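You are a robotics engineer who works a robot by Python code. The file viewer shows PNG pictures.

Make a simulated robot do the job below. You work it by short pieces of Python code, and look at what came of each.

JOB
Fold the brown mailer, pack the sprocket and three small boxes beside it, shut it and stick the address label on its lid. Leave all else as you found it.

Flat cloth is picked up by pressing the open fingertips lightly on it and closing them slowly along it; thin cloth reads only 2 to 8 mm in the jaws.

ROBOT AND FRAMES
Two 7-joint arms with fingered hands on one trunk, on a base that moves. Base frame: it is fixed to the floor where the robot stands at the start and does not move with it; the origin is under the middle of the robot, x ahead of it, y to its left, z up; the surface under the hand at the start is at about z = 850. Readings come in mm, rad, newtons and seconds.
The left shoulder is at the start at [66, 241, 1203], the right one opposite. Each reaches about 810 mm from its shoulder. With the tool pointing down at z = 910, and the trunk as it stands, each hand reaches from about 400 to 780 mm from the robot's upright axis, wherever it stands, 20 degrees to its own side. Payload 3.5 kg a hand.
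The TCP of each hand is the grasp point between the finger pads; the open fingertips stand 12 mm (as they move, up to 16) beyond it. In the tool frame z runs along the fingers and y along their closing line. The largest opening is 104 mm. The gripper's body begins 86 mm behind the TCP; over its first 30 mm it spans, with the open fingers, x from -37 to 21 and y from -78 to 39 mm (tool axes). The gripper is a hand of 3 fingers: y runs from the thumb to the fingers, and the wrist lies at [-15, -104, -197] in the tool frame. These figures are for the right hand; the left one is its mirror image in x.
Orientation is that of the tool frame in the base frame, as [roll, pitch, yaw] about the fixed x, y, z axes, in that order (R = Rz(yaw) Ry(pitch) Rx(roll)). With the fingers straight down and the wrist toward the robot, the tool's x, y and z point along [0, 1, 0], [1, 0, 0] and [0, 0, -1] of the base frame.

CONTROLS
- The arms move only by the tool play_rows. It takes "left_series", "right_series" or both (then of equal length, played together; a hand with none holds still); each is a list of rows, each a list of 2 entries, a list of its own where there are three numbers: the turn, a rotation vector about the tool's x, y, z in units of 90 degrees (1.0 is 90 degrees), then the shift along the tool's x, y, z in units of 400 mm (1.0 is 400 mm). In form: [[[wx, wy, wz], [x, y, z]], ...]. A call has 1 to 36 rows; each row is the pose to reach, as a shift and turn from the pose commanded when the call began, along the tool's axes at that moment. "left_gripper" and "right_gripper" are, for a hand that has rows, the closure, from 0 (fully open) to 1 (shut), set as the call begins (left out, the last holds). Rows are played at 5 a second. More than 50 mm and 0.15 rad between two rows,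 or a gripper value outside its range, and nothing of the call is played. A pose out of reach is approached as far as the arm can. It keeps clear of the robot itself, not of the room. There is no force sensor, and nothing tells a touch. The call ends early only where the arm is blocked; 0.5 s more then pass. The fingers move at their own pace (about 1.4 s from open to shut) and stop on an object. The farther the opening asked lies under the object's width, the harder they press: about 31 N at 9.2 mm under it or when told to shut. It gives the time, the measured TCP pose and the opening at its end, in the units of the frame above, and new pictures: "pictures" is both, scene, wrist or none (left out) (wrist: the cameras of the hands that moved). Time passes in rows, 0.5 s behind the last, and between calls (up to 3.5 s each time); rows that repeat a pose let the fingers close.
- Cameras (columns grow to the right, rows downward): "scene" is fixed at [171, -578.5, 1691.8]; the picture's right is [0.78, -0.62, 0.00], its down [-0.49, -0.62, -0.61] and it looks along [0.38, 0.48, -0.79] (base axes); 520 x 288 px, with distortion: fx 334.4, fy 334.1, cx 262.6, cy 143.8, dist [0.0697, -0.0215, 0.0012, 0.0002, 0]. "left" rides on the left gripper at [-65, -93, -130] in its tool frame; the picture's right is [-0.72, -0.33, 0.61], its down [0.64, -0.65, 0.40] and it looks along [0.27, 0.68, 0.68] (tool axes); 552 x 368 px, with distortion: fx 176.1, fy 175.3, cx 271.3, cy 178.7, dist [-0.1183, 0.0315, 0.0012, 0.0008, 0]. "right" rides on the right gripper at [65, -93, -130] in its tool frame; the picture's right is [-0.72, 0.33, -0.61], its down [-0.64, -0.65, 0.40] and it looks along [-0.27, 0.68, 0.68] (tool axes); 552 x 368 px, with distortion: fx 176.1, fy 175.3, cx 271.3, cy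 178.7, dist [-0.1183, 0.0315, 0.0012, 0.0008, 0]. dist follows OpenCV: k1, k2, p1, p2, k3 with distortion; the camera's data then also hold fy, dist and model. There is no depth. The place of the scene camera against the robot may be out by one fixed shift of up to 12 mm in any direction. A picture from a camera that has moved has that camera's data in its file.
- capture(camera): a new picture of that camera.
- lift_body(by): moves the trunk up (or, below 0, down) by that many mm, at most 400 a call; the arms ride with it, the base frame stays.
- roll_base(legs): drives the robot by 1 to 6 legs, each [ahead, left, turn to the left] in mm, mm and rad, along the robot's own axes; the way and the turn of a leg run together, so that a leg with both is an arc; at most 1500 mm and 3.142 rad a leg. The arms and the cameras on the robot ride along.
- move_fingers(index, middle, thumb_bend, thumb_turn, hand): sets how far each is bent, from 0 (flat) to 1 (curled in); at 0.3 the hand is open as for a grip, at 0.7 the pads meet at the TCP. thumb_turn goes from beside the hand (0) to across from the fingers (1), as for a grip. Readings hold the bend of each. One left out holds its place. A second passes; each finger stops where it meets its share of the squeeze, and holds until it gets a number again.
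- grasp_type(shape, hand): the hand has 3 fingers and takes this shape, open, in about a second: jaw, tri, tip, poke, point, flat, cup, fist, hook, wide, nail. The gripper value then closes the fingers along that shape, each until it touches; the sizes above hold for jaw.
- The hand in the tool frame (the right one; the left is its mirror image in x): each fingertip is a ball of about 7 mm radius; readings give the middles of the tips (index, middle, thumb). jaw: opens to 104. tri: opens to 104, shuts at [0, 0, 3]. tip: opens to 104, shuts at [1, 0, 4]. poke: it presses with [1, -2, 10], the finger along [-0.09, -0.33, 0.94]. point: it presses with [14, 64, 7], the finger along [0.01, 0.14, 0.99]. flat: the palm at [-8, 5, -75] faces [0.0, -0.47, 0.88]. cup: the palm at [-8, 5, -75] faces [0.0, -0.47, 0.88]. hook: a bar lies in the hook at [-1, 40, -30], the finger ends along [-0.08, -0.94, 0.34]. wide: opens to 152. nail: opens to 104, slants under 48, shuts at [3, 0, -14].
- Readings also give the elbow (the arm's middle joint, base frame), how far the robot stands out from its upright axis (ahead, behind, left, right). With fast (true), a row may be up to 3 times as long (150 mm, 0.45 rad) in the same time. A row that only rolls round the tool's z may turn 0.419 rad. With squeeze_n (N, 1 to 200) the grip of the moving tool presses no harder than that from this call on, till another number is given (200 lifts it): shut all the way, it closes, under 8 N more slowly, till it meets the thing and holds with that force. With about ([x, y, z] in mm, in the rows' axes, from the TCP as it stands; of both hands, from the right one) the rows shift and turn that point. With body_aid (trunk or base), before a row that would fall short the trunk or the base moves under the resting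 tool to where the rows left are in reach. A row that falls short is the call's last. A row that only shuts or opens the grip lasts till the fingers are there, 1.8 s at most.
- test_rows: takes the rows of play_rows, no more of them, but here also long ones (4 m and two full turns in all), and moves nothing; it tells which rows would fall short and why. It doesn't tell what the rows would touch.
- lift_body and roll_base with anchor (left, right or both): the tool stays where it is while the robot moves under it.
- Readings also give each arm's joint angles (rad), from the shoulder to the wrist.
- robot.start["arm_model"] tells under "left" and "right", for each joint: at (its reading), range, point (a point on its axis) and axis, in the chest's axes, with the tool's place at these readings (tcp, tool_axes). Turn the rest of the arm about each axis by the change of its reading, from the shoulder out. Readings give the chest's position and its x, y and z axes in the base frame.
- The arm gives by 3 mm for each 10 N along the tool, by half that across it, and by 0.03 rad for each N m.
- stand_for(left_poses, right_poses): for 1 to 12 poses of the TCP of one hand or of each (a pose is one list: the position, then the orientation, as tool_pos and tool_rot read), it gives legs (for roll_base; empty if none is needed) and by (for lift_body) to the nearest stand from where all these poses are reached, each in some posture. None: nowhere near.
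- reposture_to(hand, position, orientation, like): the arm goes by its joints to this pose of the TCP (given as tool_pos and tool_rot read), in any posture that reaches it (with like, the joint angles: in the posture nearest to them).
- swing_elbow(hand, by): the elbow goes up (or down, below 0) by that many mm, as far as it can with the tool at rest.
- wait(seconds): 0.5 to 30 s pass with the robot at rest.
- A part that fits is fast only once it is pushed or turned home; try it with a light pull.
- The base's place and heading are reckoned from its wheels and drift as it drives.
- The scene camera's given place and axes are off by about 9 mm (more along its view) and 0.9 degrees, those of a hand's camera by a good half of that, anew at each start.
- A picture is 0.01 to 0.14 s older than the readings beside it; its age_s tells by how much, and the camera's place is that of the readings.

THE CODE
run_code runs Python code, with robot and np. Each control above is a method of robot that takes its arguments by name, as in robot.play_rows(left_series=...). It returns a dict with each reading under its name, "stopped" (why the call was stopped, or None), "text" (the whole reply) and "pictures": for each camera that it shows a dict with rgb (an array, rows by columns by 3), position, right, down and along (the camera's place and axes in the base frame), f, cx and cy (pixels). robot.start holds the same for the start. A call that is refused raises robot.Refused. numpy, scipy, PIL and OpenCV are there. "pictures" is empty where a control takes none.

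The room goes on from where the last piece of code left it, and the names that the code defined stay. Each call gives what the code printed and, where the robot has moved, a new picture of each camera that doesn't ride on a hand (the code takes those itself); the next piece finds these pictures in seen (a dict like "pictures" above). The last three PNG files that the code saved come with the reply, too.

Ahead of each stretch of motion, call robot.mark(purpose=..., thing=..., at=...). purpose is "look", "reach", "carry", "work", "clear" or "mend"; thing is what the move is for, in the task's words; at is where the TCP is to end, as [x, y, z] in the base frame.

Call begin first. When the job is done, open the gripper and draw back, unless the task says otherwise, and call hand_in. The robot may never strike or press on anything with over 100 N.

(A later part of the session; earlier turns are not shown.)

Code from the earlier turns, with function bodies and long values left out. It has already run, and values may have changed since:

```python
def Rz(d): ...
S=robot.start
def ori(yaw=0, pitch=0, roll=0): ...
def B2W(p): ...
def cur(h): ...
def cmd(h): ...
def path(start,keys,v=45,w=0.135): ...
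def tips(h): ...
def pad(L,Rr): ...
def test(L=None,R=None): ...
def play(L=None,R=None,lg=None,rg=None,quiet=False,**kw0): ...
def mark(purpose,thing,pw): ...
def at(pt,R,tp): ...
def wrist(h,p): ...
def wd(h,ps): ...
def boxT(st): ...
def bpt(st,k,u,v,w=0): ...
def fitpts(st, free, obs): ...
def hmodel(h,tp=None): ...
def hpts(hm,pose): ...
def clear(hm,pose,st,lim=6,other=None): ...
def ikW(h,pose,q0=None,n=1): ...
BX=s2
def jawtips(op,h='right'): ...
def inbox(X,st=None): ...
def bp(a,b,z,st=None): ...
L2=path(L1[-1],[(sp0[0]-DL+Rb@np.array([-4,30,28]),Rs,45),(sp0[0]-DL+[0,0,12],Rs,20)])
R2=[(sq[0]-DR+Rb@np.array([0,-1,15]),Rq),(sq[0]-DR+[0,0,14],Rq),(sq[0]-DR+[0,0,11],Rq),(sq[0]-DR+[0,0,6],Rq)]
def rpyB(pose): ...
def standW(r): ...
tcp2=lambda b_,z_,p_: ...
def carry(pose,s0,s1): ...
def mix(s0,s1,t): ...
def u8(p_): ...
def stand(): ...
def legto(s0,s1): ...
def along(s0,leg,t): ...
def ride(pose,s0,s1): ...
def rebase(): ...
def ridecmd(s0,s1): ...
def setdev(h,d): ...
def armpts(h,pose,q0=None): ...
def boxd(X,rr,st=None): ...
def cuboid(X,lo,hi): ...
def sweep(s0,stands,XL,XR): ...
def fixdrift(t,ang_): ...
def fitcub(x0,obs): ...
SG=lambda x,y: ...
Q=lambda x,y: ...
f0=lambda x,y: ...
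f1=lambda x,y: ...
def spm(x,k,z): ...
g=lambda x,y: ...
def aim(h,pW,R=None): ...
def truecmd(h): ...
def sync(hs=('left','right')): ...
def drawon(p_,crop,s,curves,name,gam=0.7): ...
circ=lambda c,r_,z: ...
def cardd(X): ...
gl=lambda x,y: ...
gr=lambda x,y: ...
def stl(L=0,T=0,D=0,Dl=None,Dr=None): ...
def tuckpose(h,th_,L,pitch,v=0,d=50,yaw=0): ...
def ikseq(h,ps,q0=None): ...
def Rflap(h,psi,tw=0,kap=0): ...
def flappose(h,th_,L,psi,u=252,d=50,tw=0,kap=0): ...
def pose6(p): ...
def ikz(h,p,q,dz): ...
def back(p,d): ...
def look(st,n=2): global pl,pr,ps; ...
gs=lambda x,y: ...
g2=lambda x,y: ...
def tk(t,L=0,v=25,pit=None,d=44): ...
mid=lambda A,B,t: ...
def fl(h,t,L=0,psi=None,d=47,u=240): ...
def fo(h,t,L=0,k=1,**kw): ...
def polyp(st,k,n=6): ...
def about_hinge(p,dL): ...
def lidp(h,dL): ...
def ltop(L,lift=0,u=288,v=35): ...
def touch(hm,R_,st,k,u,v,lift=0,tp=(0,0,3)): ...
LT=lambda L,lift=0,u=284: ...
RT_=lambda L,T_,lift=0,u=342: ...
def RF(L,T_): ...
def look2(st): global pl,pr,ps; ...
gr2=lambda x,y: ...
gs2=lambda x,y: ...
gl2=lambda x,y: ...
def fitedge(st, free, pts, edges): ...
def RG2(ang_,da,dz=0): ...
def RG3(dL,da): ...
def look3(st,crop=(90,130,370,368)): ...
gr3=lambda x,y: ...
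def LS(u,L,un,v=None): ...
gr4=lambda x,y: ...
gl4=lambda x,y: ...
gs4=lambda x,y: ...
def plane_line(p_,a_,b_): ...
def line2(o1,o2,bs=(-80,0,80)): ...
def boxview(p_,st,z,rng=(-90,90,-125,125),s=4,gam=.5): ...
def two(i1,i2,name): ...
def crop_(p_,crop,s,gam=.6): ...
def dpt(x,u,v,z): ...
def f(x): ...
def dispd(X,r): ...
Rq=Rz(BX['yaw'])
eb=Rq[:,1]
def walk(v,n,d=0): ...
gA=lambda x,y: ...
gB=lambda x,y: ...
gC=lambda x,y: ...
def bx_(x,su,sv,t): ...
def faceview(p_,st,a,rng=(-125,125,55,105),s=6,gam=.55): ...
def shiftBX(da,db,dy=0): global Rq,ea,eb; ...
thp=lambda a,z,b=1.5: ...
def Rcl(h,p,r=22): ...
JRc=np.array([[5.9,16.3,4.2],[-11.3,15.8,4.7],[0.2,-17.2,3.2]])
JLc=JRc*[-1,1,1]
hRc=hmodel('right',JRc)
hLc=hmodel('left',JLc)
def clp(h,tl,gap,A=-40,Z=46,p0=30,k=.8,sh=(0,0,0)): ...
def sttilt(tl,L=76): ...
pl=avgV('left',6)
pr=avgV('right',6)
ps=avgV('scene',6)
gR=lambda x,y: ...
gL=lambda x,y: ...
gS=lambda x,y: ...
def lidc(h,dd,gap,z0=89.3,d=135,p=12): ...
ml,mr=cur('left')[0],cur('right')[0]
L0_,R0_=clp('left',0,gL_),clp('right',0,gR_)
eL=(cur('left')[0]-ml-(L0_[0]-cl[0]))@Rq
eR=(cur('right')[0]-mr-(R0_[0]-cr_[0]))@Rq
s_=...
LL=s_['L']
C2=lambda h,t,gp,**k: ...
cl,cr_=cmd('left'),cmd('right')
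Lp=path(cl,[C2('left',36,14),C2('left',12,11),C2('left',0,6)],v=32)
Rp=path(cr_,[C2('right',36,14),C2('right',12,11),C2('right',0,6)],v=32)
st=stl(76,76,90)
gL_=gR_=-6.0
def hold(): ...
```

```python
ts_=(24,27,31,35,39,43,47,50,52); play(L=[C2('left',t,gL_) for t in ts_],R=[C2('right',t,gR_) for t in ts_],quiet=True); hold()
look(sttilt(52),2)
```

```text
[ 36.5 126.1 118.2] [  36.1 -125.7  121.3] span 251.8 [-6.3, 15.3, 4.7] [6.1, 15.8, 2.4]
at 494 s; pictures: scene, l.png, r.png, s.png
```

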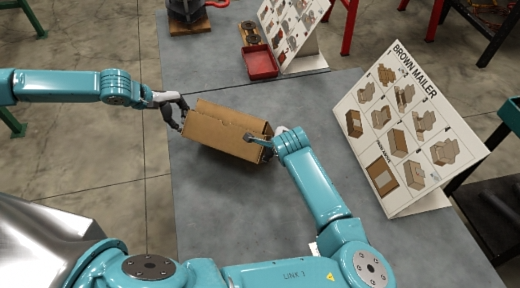

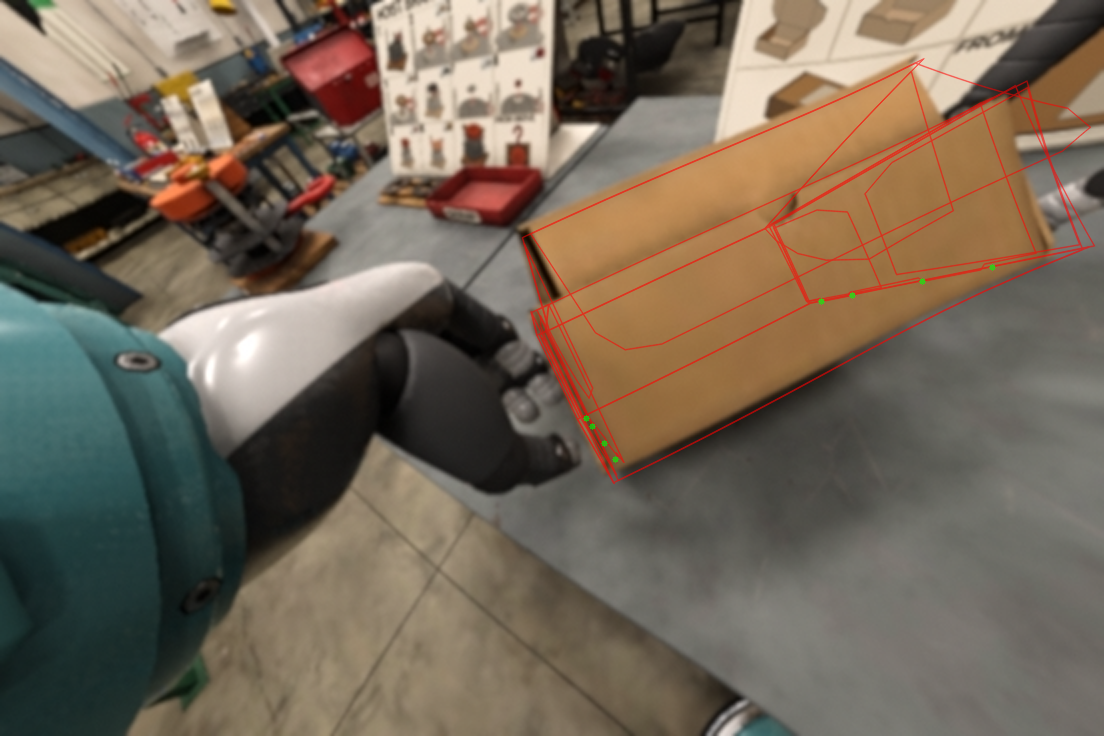

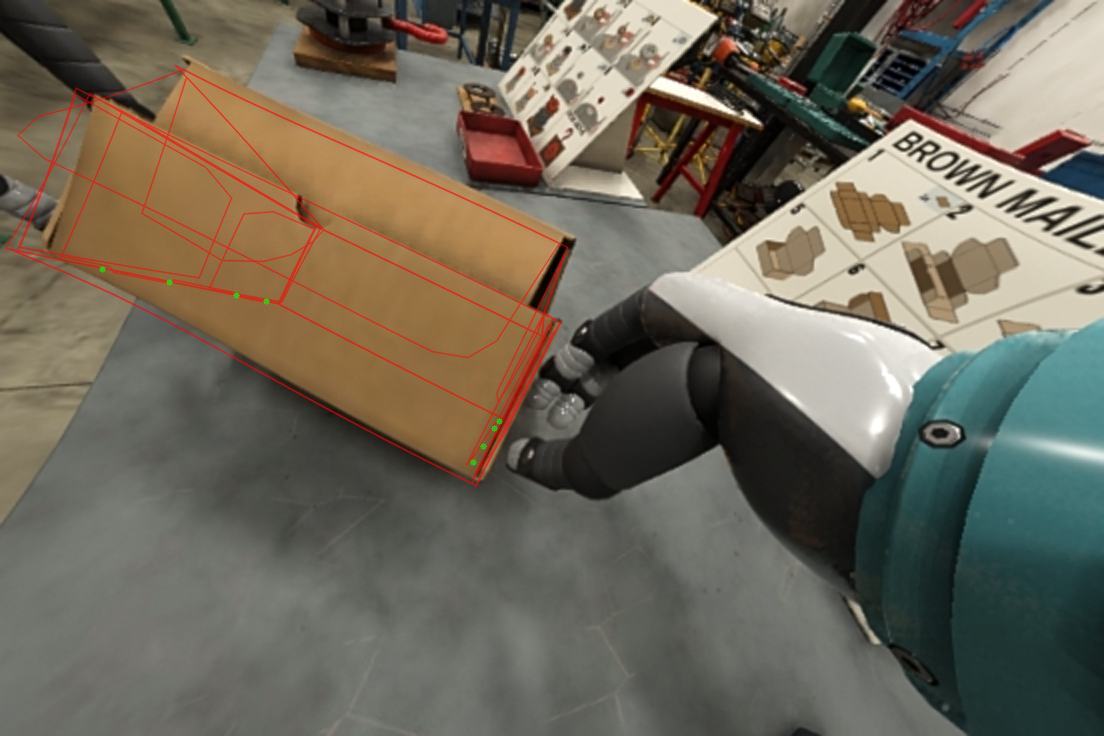

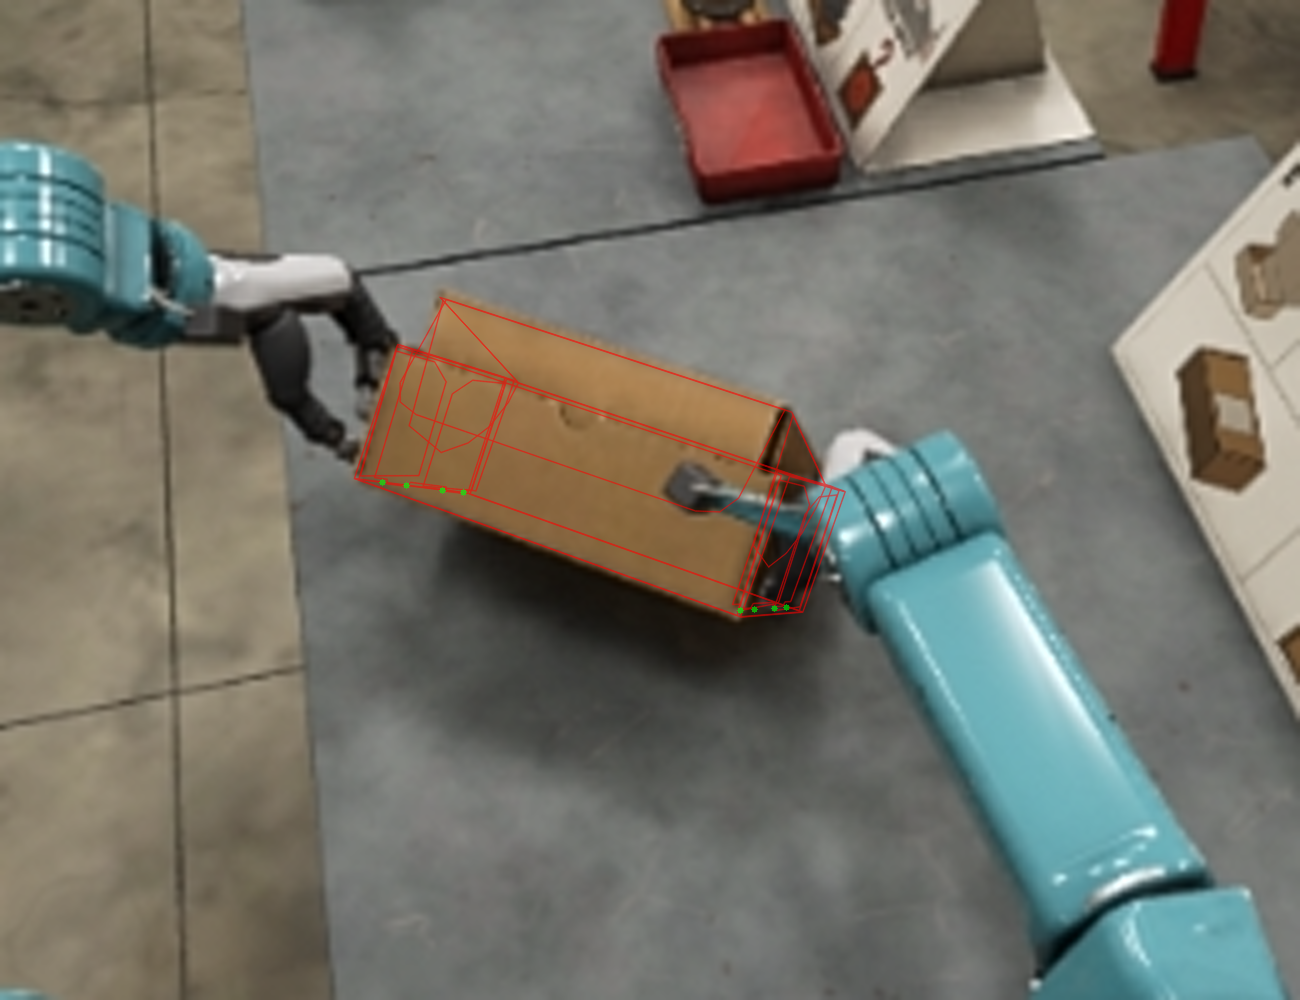

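```python
st=sttilt(50)
s_=fitedge(st,['a','b','z','tilt','yaw','L'],[(pl,'base',-77.5,-119,-1.1,g2(1054,252)),(pl,'base',-77.5,119,-1.1,g2(612,472)),(pr,'base',-77.5,119,-1.1,g2(45,246)),(pr,'base',-77.5,-119,-1.1,g2(483,481)),(pl,'F',-154.6,-116,-1.1,g2(1000,98)),(pr,'F',-154.6,116,-1.1,g2(95,96)),(pl,'L',304,108,-1.1,g2(518,231)),(pl,'L',304,-108,-1.1,g2(915,59)),(pr,'L',304,108,-1.1,g2(184,57)),(pr,'L',304,-108,-1.1,g2(575,240)),(ps,'L',304,108,-1.1,gs(440,290)),(ps,'base',-77.5,-119,-1.1,gs(740,621)),(ps,'base',-77.5,119,-1.1,gs(355,484)),(ps,'Sl',-77.5,198,-1.1,gs(395,345))],[])
print('back edge',inbox(bpt(s_,'base',77.6,0)).round(1))
T=boxT(s_)['base']; print('fingers in mailer',[((tips(h)[0]-T[1])@T[0]).round(1) for h in ('left','right')])
look(s_,2)
```

```text
{'a': 15.8, 'b': 26.5, 'z': 57.2, 'tilt': -49.9, 'yaw': 53.1, 'L': 75.5} [-0.7  0.3 -2.7  2.1 -0.7  3.9 -0.8 -1.2  1.6 -3.6  0.8  0.1 -1.2  0.4 -1.3 -1.4  0.5  2.4 -1.2  0.4  0.6 -0.1  1.2 -1.   1.  -1.3  1.3 -0.9]
back edge [88.9  0.3 -1.1]
fingers in mailer [array([-47.4, 125.8,  36.7]), array([ -50. , -126. ,   38.5])]
at 494 s; pictures: l.png, r.png, s.png
```

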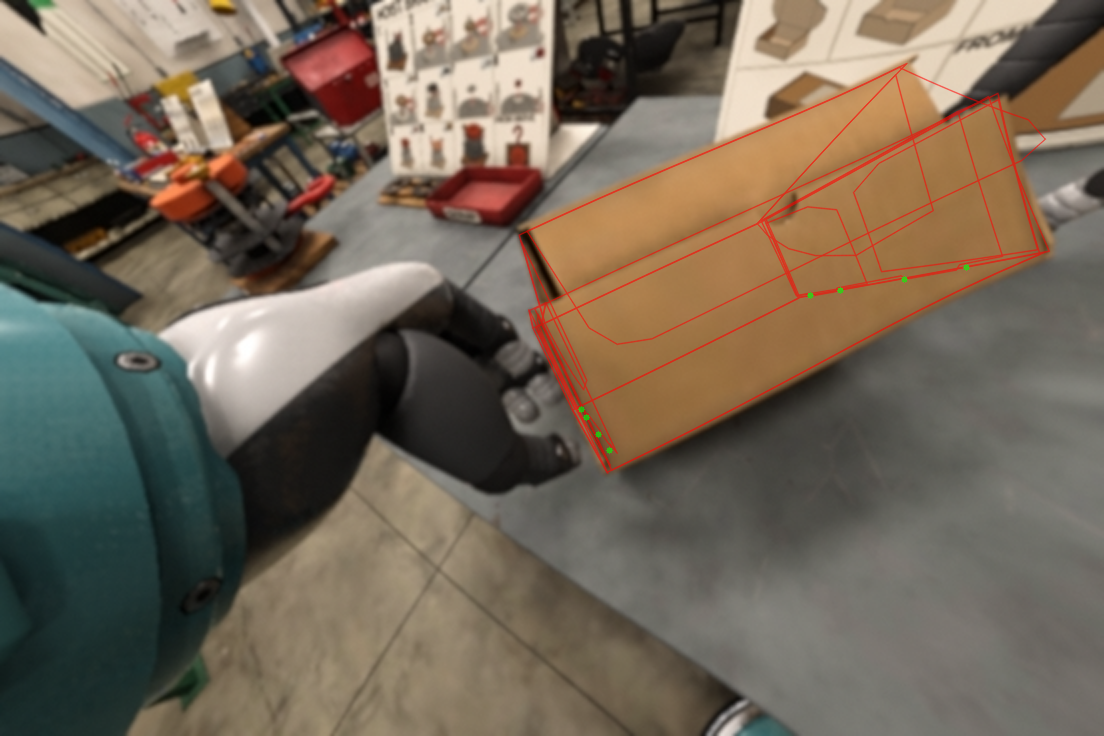

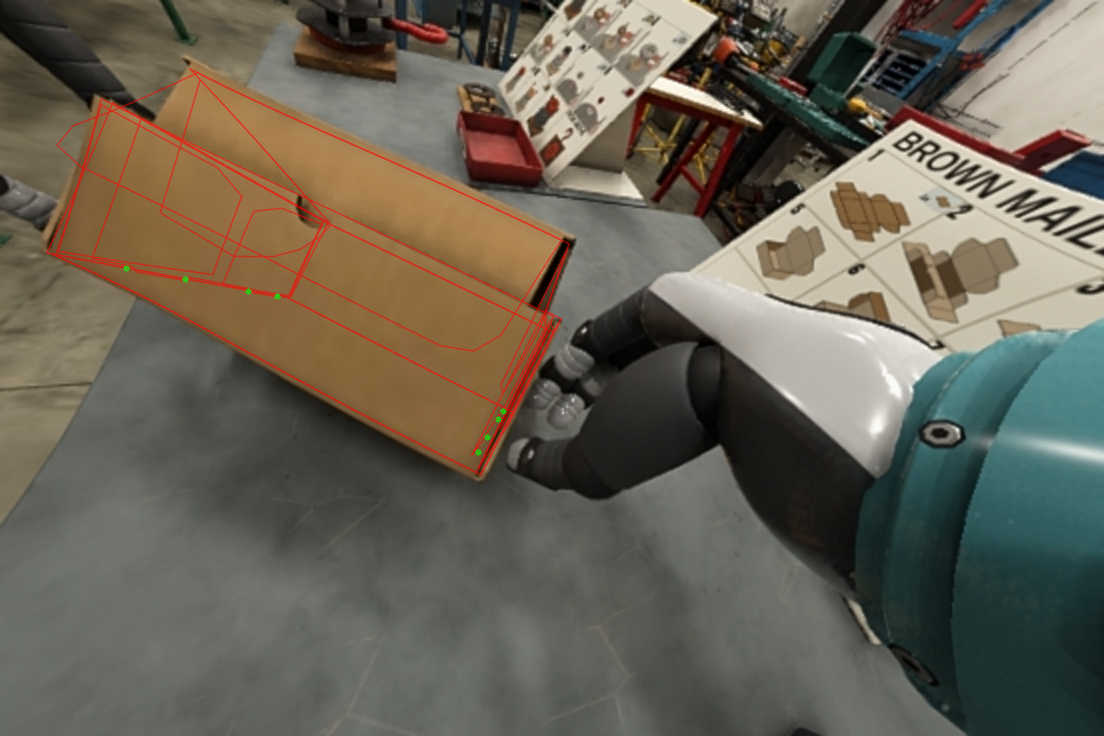

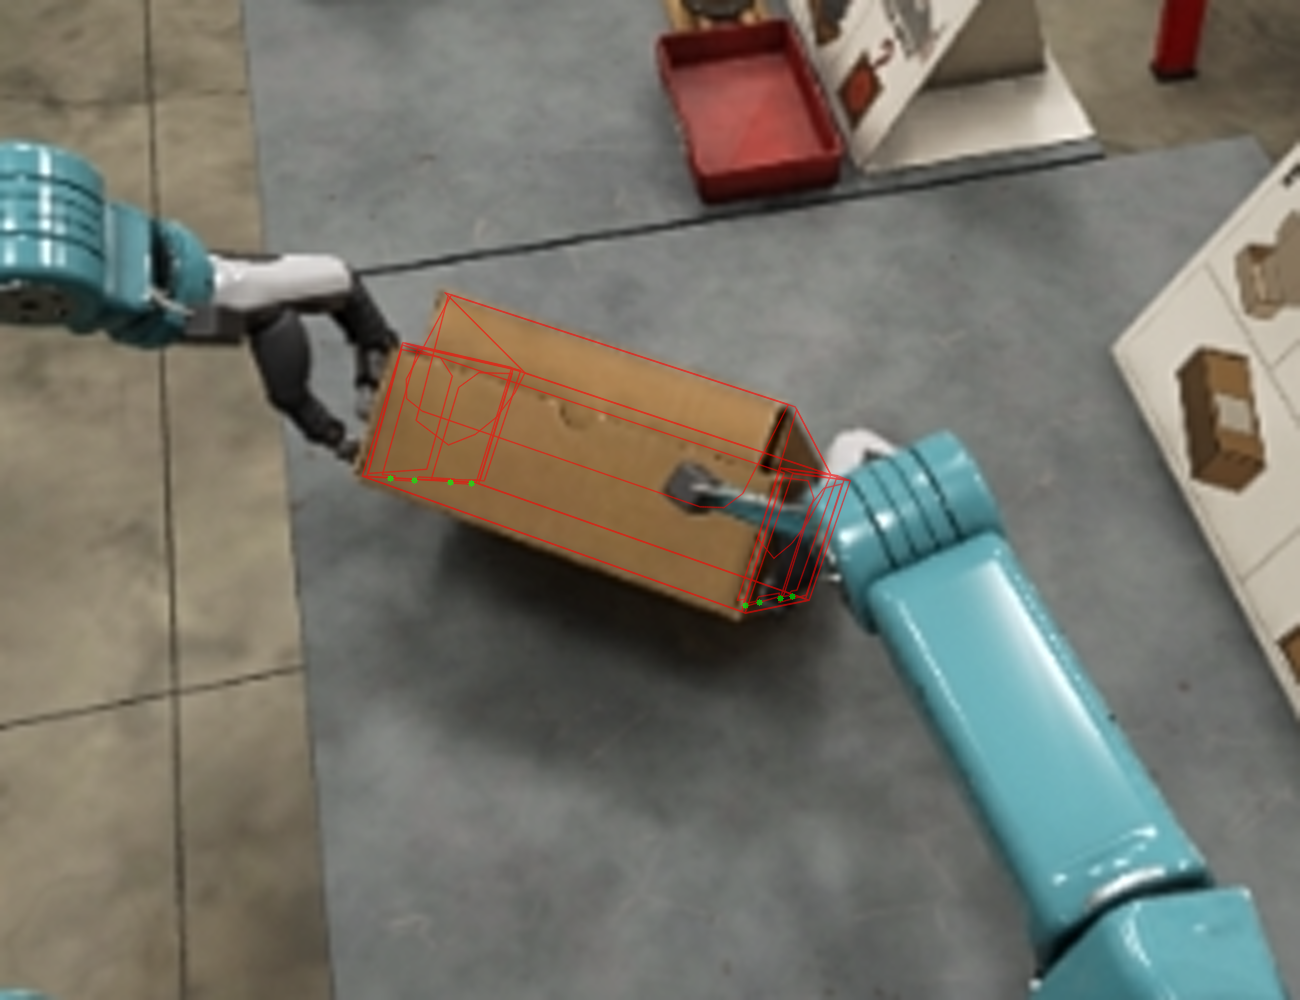

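```python
q0=[-0.2,0.8,-0.4,1.9,-0.7,-0.3,1.7]
for yw in (3,20,35):
  for pt in (50,60):
    P_=(np.array([160,-347,74.]),ori(yw,pt,0)); e,q,el=ikW('right',P_,q0); print('grip',yw,pt,round(e,3),q.round(2),wd('right',[P_]),B2W(el).round(),wrist('right',P_).round())
for (a,b,yw) in ((0,0,53),(40,-15,53),(50,-30,45),(60,-40,35)):
  for pt in (55,70):
    P_=(Rz(yw)@np.array([-50,-18,0.])+[a,b,105],ori(yw,pt,0)); e,q,el=ikW('right',P_,q0); print('lay',a,b,yw,pt,round(e,3),q.round(2),wd('right',[P_]),B2W(el).round(),wrist('right',P_).round())
  P_=(Rz(yw)@np.array([35,-18,0.])+[a,b,92],ori(yw-45,10,-10)); e,q,el=ikW('left',P_); print('   left',round(e,3),q.round(2),wd('left',[P_]))
```

```text
grip 3 50 0.0 [-0.53  0.22 -0.08  2.   -1.46 -1.16  1.75] [363] [-155. -623.  201.] [ -57. -373.  121.]
grip 3 60 0.0 [-0.5   0.09 -0.01  1.83 -1.8  -1.1   1.98] [399] [-184. -601.  192.] [ -62. -374.   82.]
grip 20 50 0.0 [-0.7   0.26  0.05  2.03 -1.56 -0.79  1.95] [356] [-159. -665.  230.] [ -39. -436.  121.]
grip 20 60 0.0 [-0.64  0.17  0.08  1.86 -1.97 -0.84  2.26] [392] [-178. -644.  217.] [ -44. -437.   82.]
grip 35 50 0.001 [-0.79  0.29  0.2   1.99 -1.88 -0.49  2.34] [365] [-156. -686.  250.] [ -10. -484.  121.]
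grip 35 60 0.0 [-0.74  0.39  0.06  1.83 -2.07 -0.81  2.55] [400] [-126. -684.  247.] [ -14. -487.   82.]
lay 0 0 53 55 0.0 [-0.11  0.2  -0.59  1.81 -1.56 -0.74  1.62] [403] [-113. -514.  163.] [-137. -236.  133.]
lay 0 0 53 70 0.0 [-0.11  0.12 -0.53  1.56 -2.21 -0.82  2.19] [452] [-134. -503.  160.] [-137. -236.   75.]
   left 0.0 [ 1.28 -0.12 -1.73  0.74  1.7  -0.43 -0.13] [562]
lay 40 -15 53 55 0.0 [-0.13  0.26 -0.49  1.84 -1.52 -0.66  1.65] [397] [ -98. -530.  167.] [ -97. -251.  133.]
lay 40 -15 53 70 0.0 [-0.12  0.19 -0.46  1.6  -2.19 -0.78  2.26] [446] [-114. -516.  163.] [ -97. -251.   75.]
   left 0.014 [ 1.22 -0.39 -1.57  0.28  1.86 -0.51 -0.49] [588]
lay 50 -30 45 55 0.0 [-0.14  0.21 -0.52  1.83 -1.55 -0.82  1.62] [399] [-112. -523.  165.] [-118. -245.  133.]
lay 50 -30 45 70 0.0 [-0.14  0.11 -0.44  1.59 -2.17 -0.87  2.15] [448] [-139. -510.  161.] [-118. -245.   75.]
   left 0.057 [ 1.23 -0.39 -1.57  0.31  1.94 -0.56 -0.64] [602]
lay 60 -40 35 55 0.0 [-0.1   0.13 -0.56  1.77 -1.58 -1.01  1.59] [411] [-129. -501.  160.] [-143. -222.  133.]
lay 60 -40 35 70 0.0 [-0.11  0.02 -0.46  1.52 -2.12 -1.03  2.02] [459] [-156. -489.  160.] [-143. -222.   75.]
   left 0.267 [ 1.17 -0.39 -1.18  0.04  1.77 -0.77 -1.02] [622]
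at 494 s; pictures: none, as the robot has not moved
```

```python
def low(h,ph,db,gp=-6.0,dz=0):
    s=1 if h=='left' else -1
    return at(bp(87.5-130.3*np.cos(np.radians(ph)),s*(126.1+gp)+db,130.3*np.sin(np.radians(ph))+dz),Rcl(h,-5),(JLc if h=='left' else JRc)[0])
phs=(65.5,62.5,59,55,51,47,43,39,35,31,27,23.5,20.5,18.5,17.5); dbs=(0,0,0,-1,-3,-6,-10,-15,-20,-25,-29,-32,-34,-35,-35)
Lp=[low('left',p,d) for p,d in zip(phs,dbs)]; Rp=[low('right',p,d) for p,d in zip(phs,dbs)]
print(inbox(cmd('left')[0]).round(1),inbox(Lp[0][0]).round(1))
mark('mend','brown mailer',Rp[-1][0])
play(L=Lp,R=Rp,quiet=True); hold()
shiftBX(8,-35); look(stl(76,76,90),3)
```

```text
[ 21.  127.1 123.2] [ 17.4 127.1 121.7]
[-35.4  92.5  40.5] [ -33.7 -159.6   43.3] span 252.1 [-6.3, 15.3, 4.7] [6.1, 15.8, 2.4]
at 497 s; pictures: scene, l.png, r.png, s.png
```

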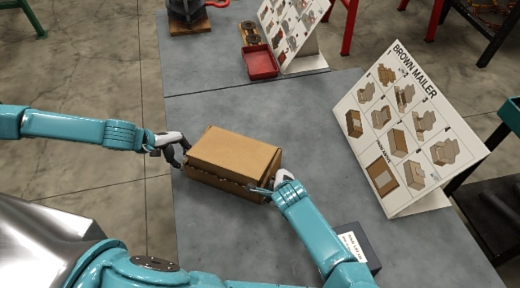

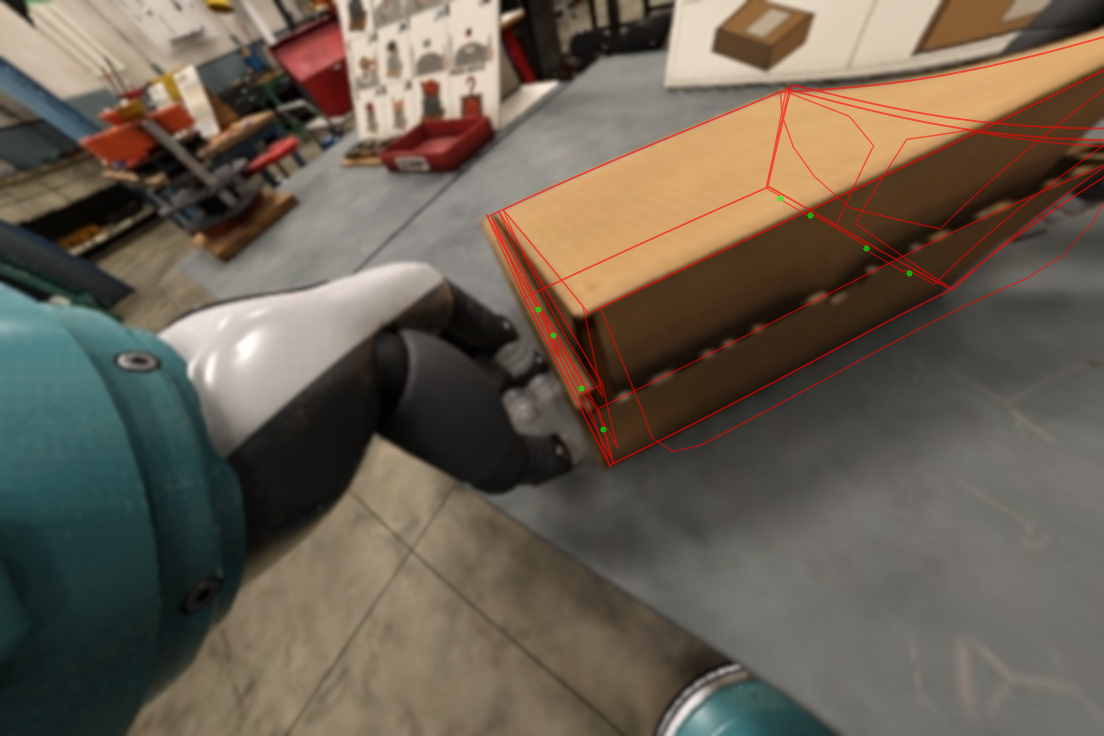

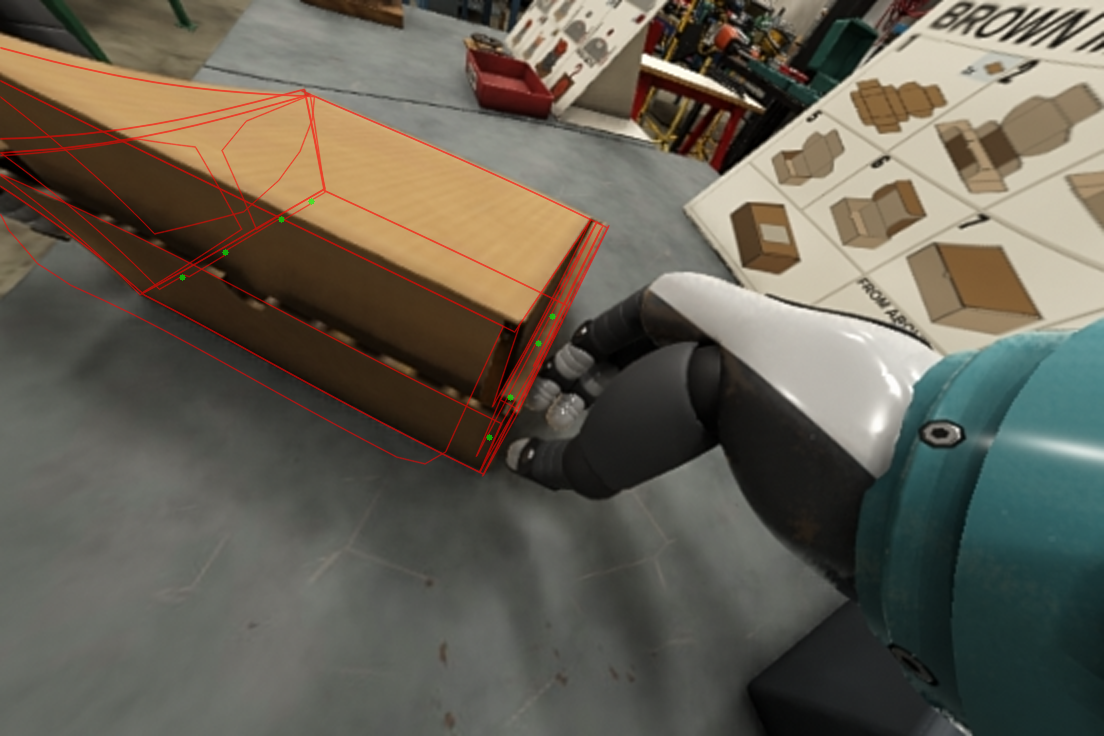

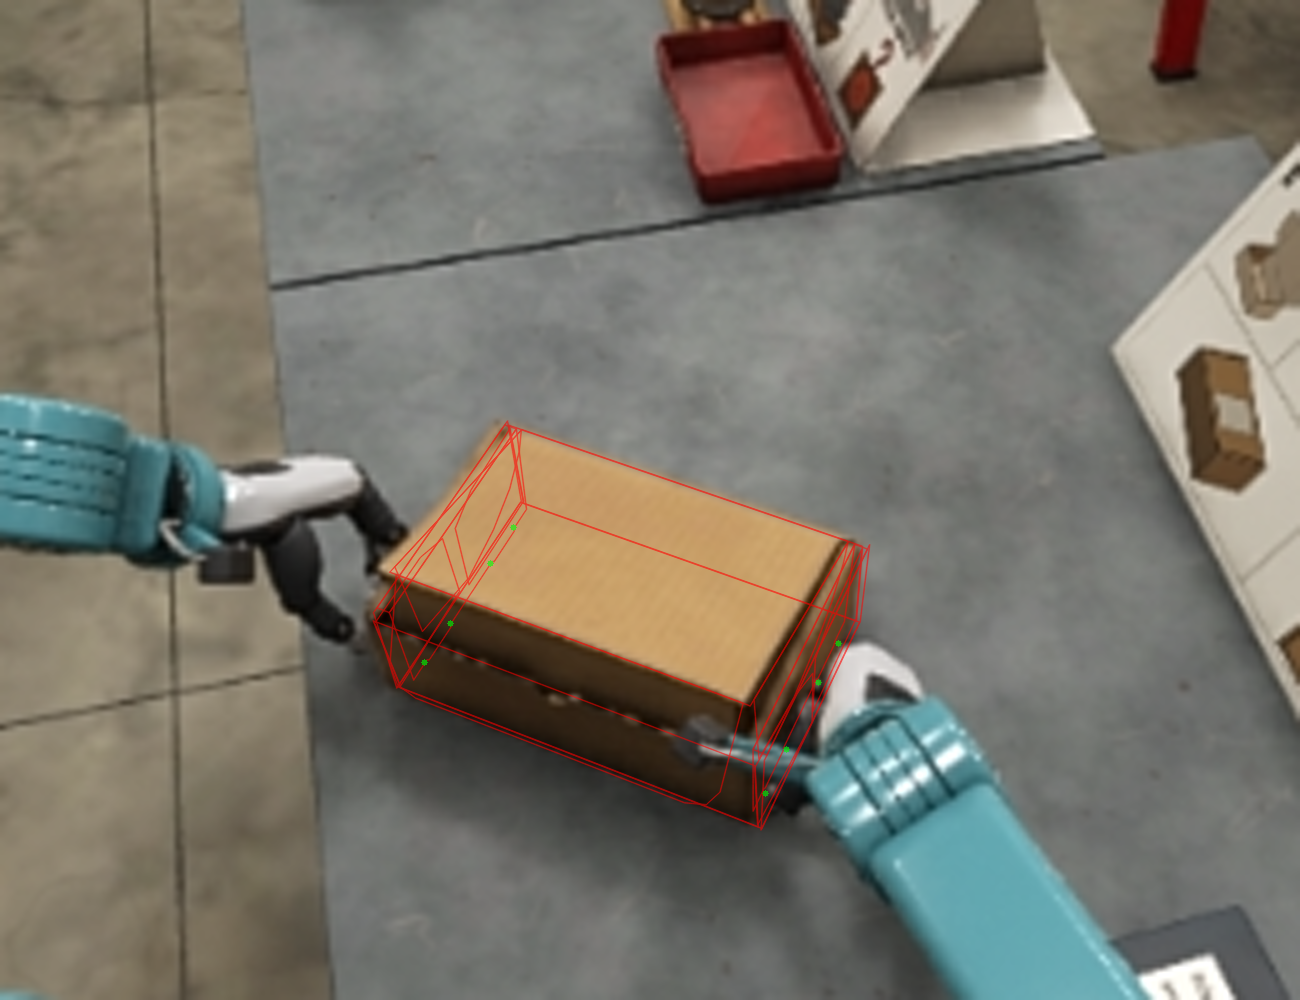

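```python
shiftBX(0,2.0)
st=stl(75.5,75.5,90)
RP=Rq@ori(-28,10,-3)
cl,cr_=cmd('left'),cmd('right')
tp=lambda a,b,z: at(bp(a,b,z),RP,JLc[2])
Lp=path(cl,[(cl[0]+8*eb,cl[1],8),(cl[0]+18*eb+[0,0,12],cl[1],20),at(bp(-45,138,122),Rcl('left',0,15),JLc[0]),tp(-58,85,140),tp(-50,20,134)],v=36)
Lp2=[tp(a,15,z) for a,z in ((-49,120),(-50.5,110),(-52,100),(-52.5,93),(-52.7,89),(-52.7,86))]
Rp=path(cr_,[(cr_[0]-8*eb,cr_[1],8),(cr_[0]-20*eb+[0,0,4],cr_[1],20)])
for p in Lp: print(inbox(p[0]).round(),clear(hLc,p,st,5,other=(hRc,Rp[-1])))
print(clear(hLc,Lp2[-1],stl(90,90,90),6,other=(hRc,Rp[-1]))); ikseq('left',[Lp[-1],Lp2[-1]]); test(L=Lp+Lp2,R=Rp)
```

```text
[-61. 129.  42.] {'thb-F': 4, 'thbTip-F': 3, 'idx-EFl': -1, 'idxTip-EFl': -2, 'thb-EFl': 5, 'thbTip-EFl': 4, 'idx-Sl': -3, 'idxTip-Sl': -4, 'thb-Sl': 3, 'thbTip-Sl': 1, 'idx-Il': 5, 'idxTip-Il': 4}
[-61. 133.  42.] {'idx-EFl': 3, 'idxTip-EFl': 2, 'idx-Sl': 1, 'idxTip-Sl': 0}
[-61. 143.  54.] {}
[-61. 144.  89.] {}
[-61. 145. 125.] {}
[-57. 128. 130.] {}
[-52. 111. 135.] {}
[-48.  95. 141.] {}
[-43.  78. 146.] {}
[-39.  45. 143.] {}
[-35.  13. 140.] {}
{'idxTip-L': 5, 'mid-L': 6, 'midTip-L': 4, 'thb-L': 3, 'thbTip-L': 0}
   left [-35.  13. 140.] e 0.000 [ 1.35  0.05 -1.72  1.5   0.55 -0.92  1.23] wd [464] elbow [-227.  360.  372.]
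   left [-38.   8.  92.] e 0.000 [ 1.26  0.02 -1.76  1.4   0.45 -0.85  1.26] wd [482] elbow [-236.  348.  345.]
17 rows: every row is in reach
left fingertips at the last pose, as now bent (base frame): [[439.0, -111.0, 941.0], [439.0, -94.0, 940.0], [406.0, -106.0, 936.0]]
right fingertips at the last pose, as now bent (base frame): [[488.0, -240.0, 894.0], [496.0, -253.0, 887.0], [463.0, -260.0, 894.0]]
at 497 s; pictures: scene
```

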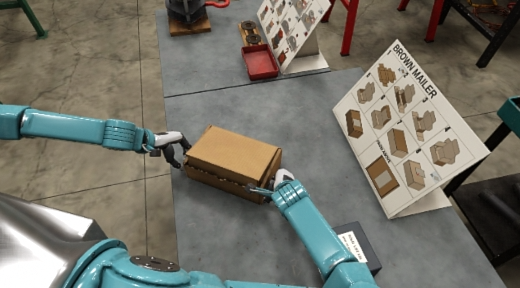

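```python
mark('work','brown mailer lid',Lp2[-1][0])
play(L=Lp+Lp2,R=Rp)
print(inbox(tips('left')[2]).round(1),inbox(tips('left')[1]).round(1))
look(stl(90,90,90),4)
```

```text
left at [ -5.5 -44.8  91.7] [25.2 10.1 -2.9] dev [-0.3 -0.9 -0.4] 0.2deg open 19.1 q [ 1.25  0.02 -1.76  1.4   0.44 -0.85  1.26]
   tips [[11.6, -43.8, 90.1], [5.5, -27.2, 89.8], [-18.6, -52.8, 85.7]] tool [[-6.3, 15.3, 4.7], [11.4, 16.9, 4.4], [-1.3, -16.1, 3.3]]
right at [ 106.4 -154.4   46.4] [51.  -5.2 22.1] dev [-0.2  2.1  0.1] 0.3deg open 18.0 q [ 0.51  1.16 -0.99  1.84  0.77 -0.6   1.1 ]
   tips [[110.6, -137.5, 43.9], [122.4, -147.6, 36.5], [94.8, -167.4, 45.0]] tool [[5.9, 16.2, 3.6], [-11.3, 15.8, 4.7], [0.2, -17.2, 3.2]]
[-53.2  13.2  85.7] [-18.2   9.4  89.8]
at 501 s; pictures: scene, l.png, r.png, s.png
```

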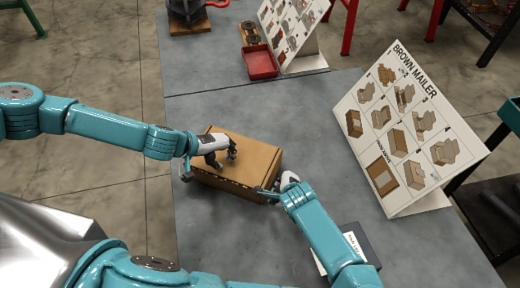

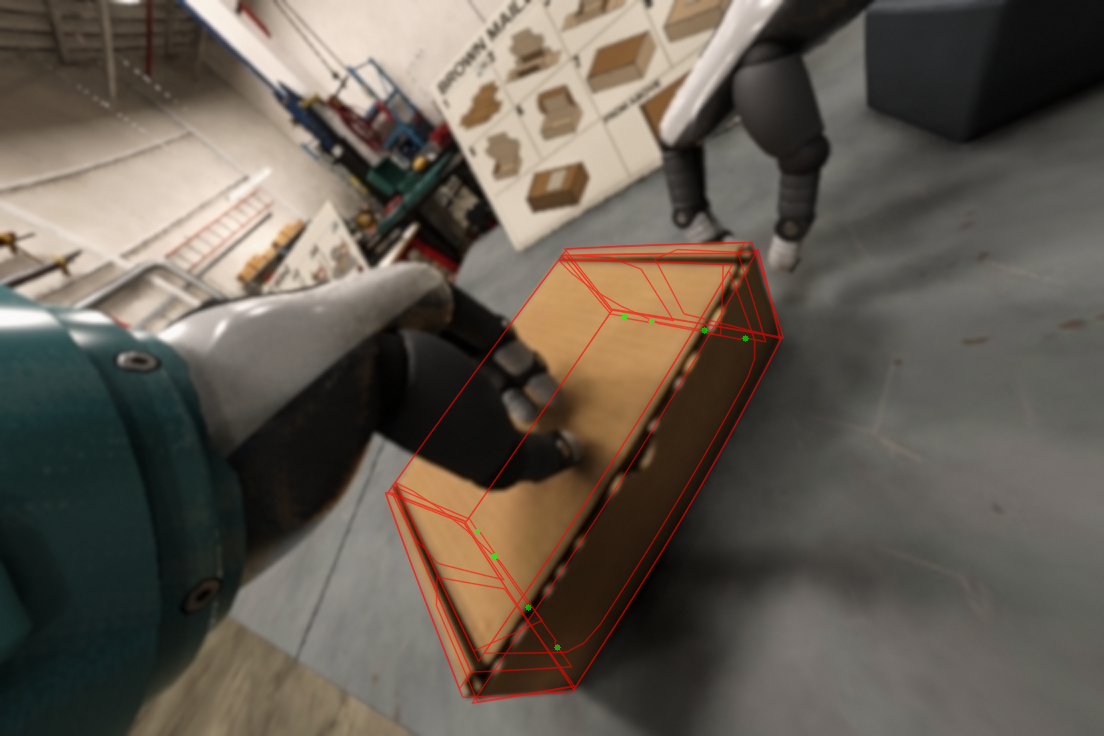

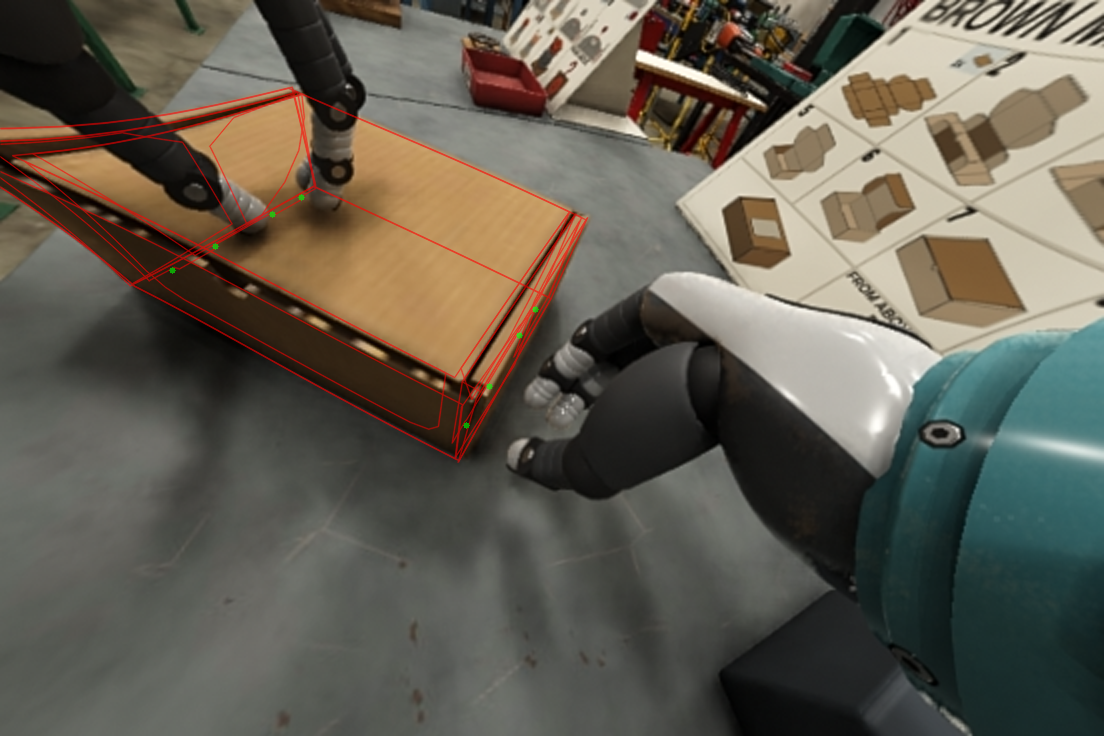

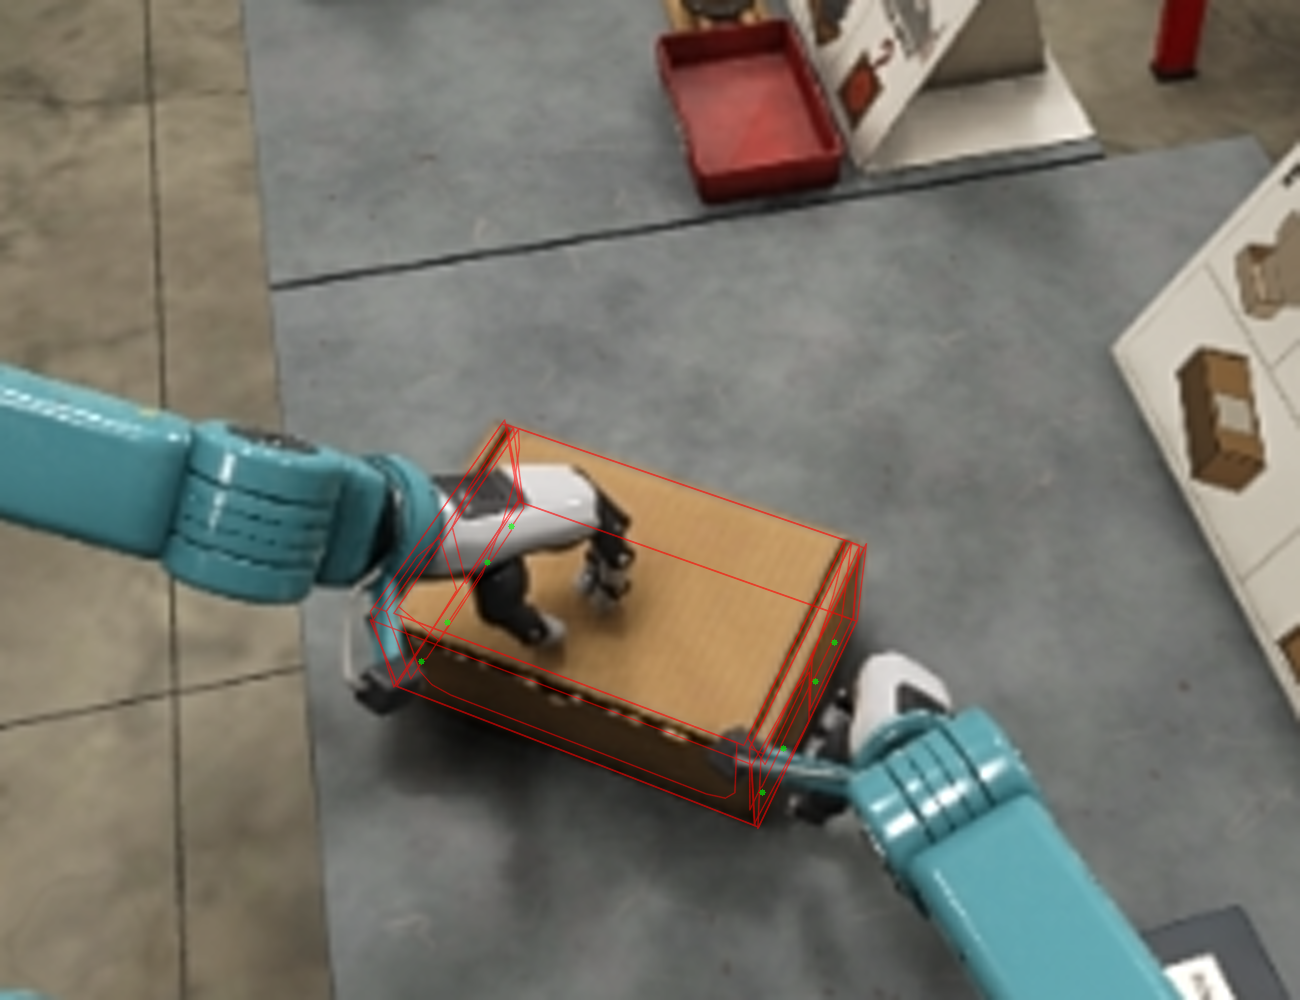

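```python
st=stl(90,90,90); sync()
RG_=ori(3,60,0); JR6=jawtips(40,'right'); hR6=hmodel('right',JR6)
RW=Rq@ori(-50,24,0)
cl,cr_=cmd('left'),cmd('right')
Lp=path(cl,[(cl[0]+[0,0,22],cl[1],22),(bp(20,70,150),RW)],v=25,w=.08)
pPre=(np.array([112,-349,80.]),RG_)
Rp=path(cr_,[(np.array([112,-185,75.]),mid(cr_,pPre,.12)[1]),(np.array([102,-270,105.]),mid(cr_,pPre,.6)[1]),(np.array([100,-335,90.]),mid(cr_,pPre,.95)[1]),pPre],v=36,w=.13)
L2,R2=pad(Lp,Rp)
for a_,b_ in zip(L2,R2): print(b_[0].round(),clear(hR6,b_,st,14,other=(hLc,a_)),round(dispd(hpts(hR6,b_),hR6[2])),clear(hLc,a_,st,3))
ikseq('right',Rp[::3]+[pPre]); ikseq('left',[Lp[-1],(bp(38,-18,92),RW)]); test(L=Lp,R=Rp)
```

```text
Traceback (most recent call last):
  File "code382", line 7, in <module>
    Rp=path(cr_,[(np.array([112,-185,75.]),mid(cr_,pPre,.12)[1]),(np.array([102,-270,105.]),mid(cr_,pPre,.6)[1]),(np.array([100,-335,90.]),mid(cr_,pPre,.95)[1]),pPre],v=36,w=.13)
                                           ~~~^^^^^^^^^^^^^^
  File "code314", line 11, in <lambda>
    mid=lambda A,B,t:A@Rot.from_rotvec(rvec(A,B)*t).as_matrix()
                                       ~~~~^^^^^
  File "code11", line 4, in rvec
    def rvec(Ra,Rb): return Rot.from_matrix(Ra.T@Rb).as_rotvec()
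                                            ^^^^
AttributeError: 'tuple' object has no attribute 'T'
at 501 s; pictures: scene
```

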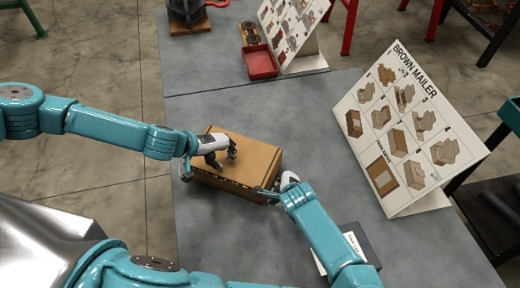

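```python
m_=lambda t:mid(cr_[1],RG_,t)
Rp=path(cr_,[(np.array([112,-185,72.]),m_(.15)),(np.array([104,-270,98.]),m_(.6)),(np.array([102,-335,88.]),m_(.92)),pPre],v=36,w=.14)
L2,R2=pad(Lp,Rp)
for a_,b_ in zip(L2,R2): print(b_[0].round(),clear(hR6,b_,st,14,other=(hLc,a_)),round(dispd(hpts(hR6,b_),hR6[2])),clear(hLc,a_,st,3))
ikseq('right',Rp[::2]+[pPre]); ikseq('left',[Lp[-1],(bp(38,-18,92),RW)]); test(L=Lp,R=Rp)
```

```text
[ 109. -170.   59.] {} 90 {}
[ 112. -185.   72.] {} 98 {}
[ 110. -202.   77.] {} 91 {}
[ 109. -219.   82.] {} 78 {}
[ 107. -236.   88.] {} 63 {}
[ 106. -253.   93.] {} 52 {}
[ 104. -270.   98.] {} 43 {}
[ 104. -286.   96.] {} 32 {}
[ 103. -302.   93.] {} 27 {}
[ 102. -319.   90.] {} 29 {}
[ 102. -335.   88.] {} 31 {}
[ 112. -349.   80.] {} 22 {}
   right [ -70. -160.   59.] e 0.001 [ 0.39  1.22 -0.91  1.99  0.49 -0.68  1.36] wd [365] elbow [-366. -407.  348.]
   right [ -95. -180.   77.] e 0.000 [ 0.19  1.26 -0.83  2.21  0.02 -0.96  1.72] wd [312] elbow [-389. -415.  352.]
   right [-124. -197.   88.] e 0.000 [ 0.04  1.19 -0.85  2.33 -0.37 -1.33  1.85] wd [282] elbow [-407. -409.  328.]
   right [-153. -215.   98.] e 0.001 [-0.04  1.06 -0.93  2.34 -0.72 -1.65  1.86] wd [280] elbow [-426. -391.  292.]
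   right [-180. -234.   93.] e 0.000 [-0.1   0.93 -1.    2.21 -1.   -1.85  1.88] wd [311] elbow [-445. -368.  260.]
   right [-206. -253.   88.] e 0.000 [-0.16  0.79 -0.99  2.04 -1.23 -2.    1.91] wd [354] elbow [-466. -342.  233.]
   right [-212. -269.   80.] e 0.000 [-0.21  0.71 -0.89  1.9  -1.32 -2.    1.95] wd [384] elbow [-482. -325.  221.]
   left [ 20.  70. 150.] e 0.000 [ 1.44  0.26 -1.88  1.39  0.54 -0.21  0.99] wd [482] elbow [-232.  424.  395.]
   left [ 38. -18.  92.] e 0.001 [ 1.3  -0.11 -1.94  0.89  0.57 -0.08  0.98] wd [549] elbow [-232.  312.  354.]
12 rows: every row is in reach
left fingertips at the last pose, as now bent (base frame): [[456.0, -35.0, 1003.0], [463.0, -19.0, 1003.0], [430.0, -19.0, 990.0]]
right fingertips at the last pose, as now bent (base frame): [[417.0, -431.0, 942.0], [411.0, -446.0, 942.0], [398.0, -430.0, 914.0]]
at 501 s; pictures: scene
```

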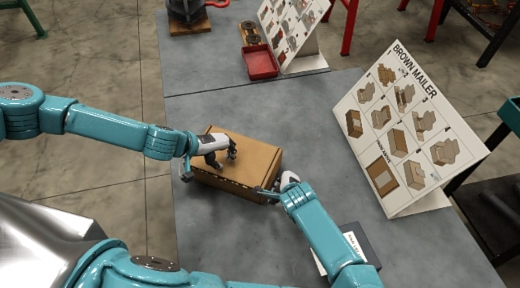

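```python
mark('reach','address label',pPre[0])
play(L=Lp,R=Rp,rg=0.62)
look(st,4); print(B2W(S['right_elbow']).round())
```

```text
left at [-20.5  40.8 150. ] [ 3.1 24.   0.1] dev [-0.5  1.   0. ] 0.1deg open 20.2 q [ 1.44  0.27 -1.88  1.39  0.58 -0.21  0.94]
   tips [[-4.3, 35.4, 151.9], [-4.0, 53.1, 152.9], [-34.7, 39.0, 140.1]] tool [[-6.3, 15.3, 4.7], [11.4, 16.9, 4.4], [-1.1, -17.0, 3.2]]
right at [ 110.1 -349.    81. ] [ 3.1 60.3  0. ] dev [-1.9  0.   1. ] 0.3deg open 37.5 q [-0.27  0.66 -0.8   1.9  -1.38 -1.92  1.93]
   tips [[126.9, -342.0, 102.9], [127.1, -359.2, 102.6], [99.2, -349.4, 56.1]] tool [[6.1, 27.5, 4.0], [-11.1, 26.9, 3.6], [0.2, -27.0, 2.9]]
[ -23. -606.  217.]
at 504 s; pictures: scene, l.png, r.png, s.png
```

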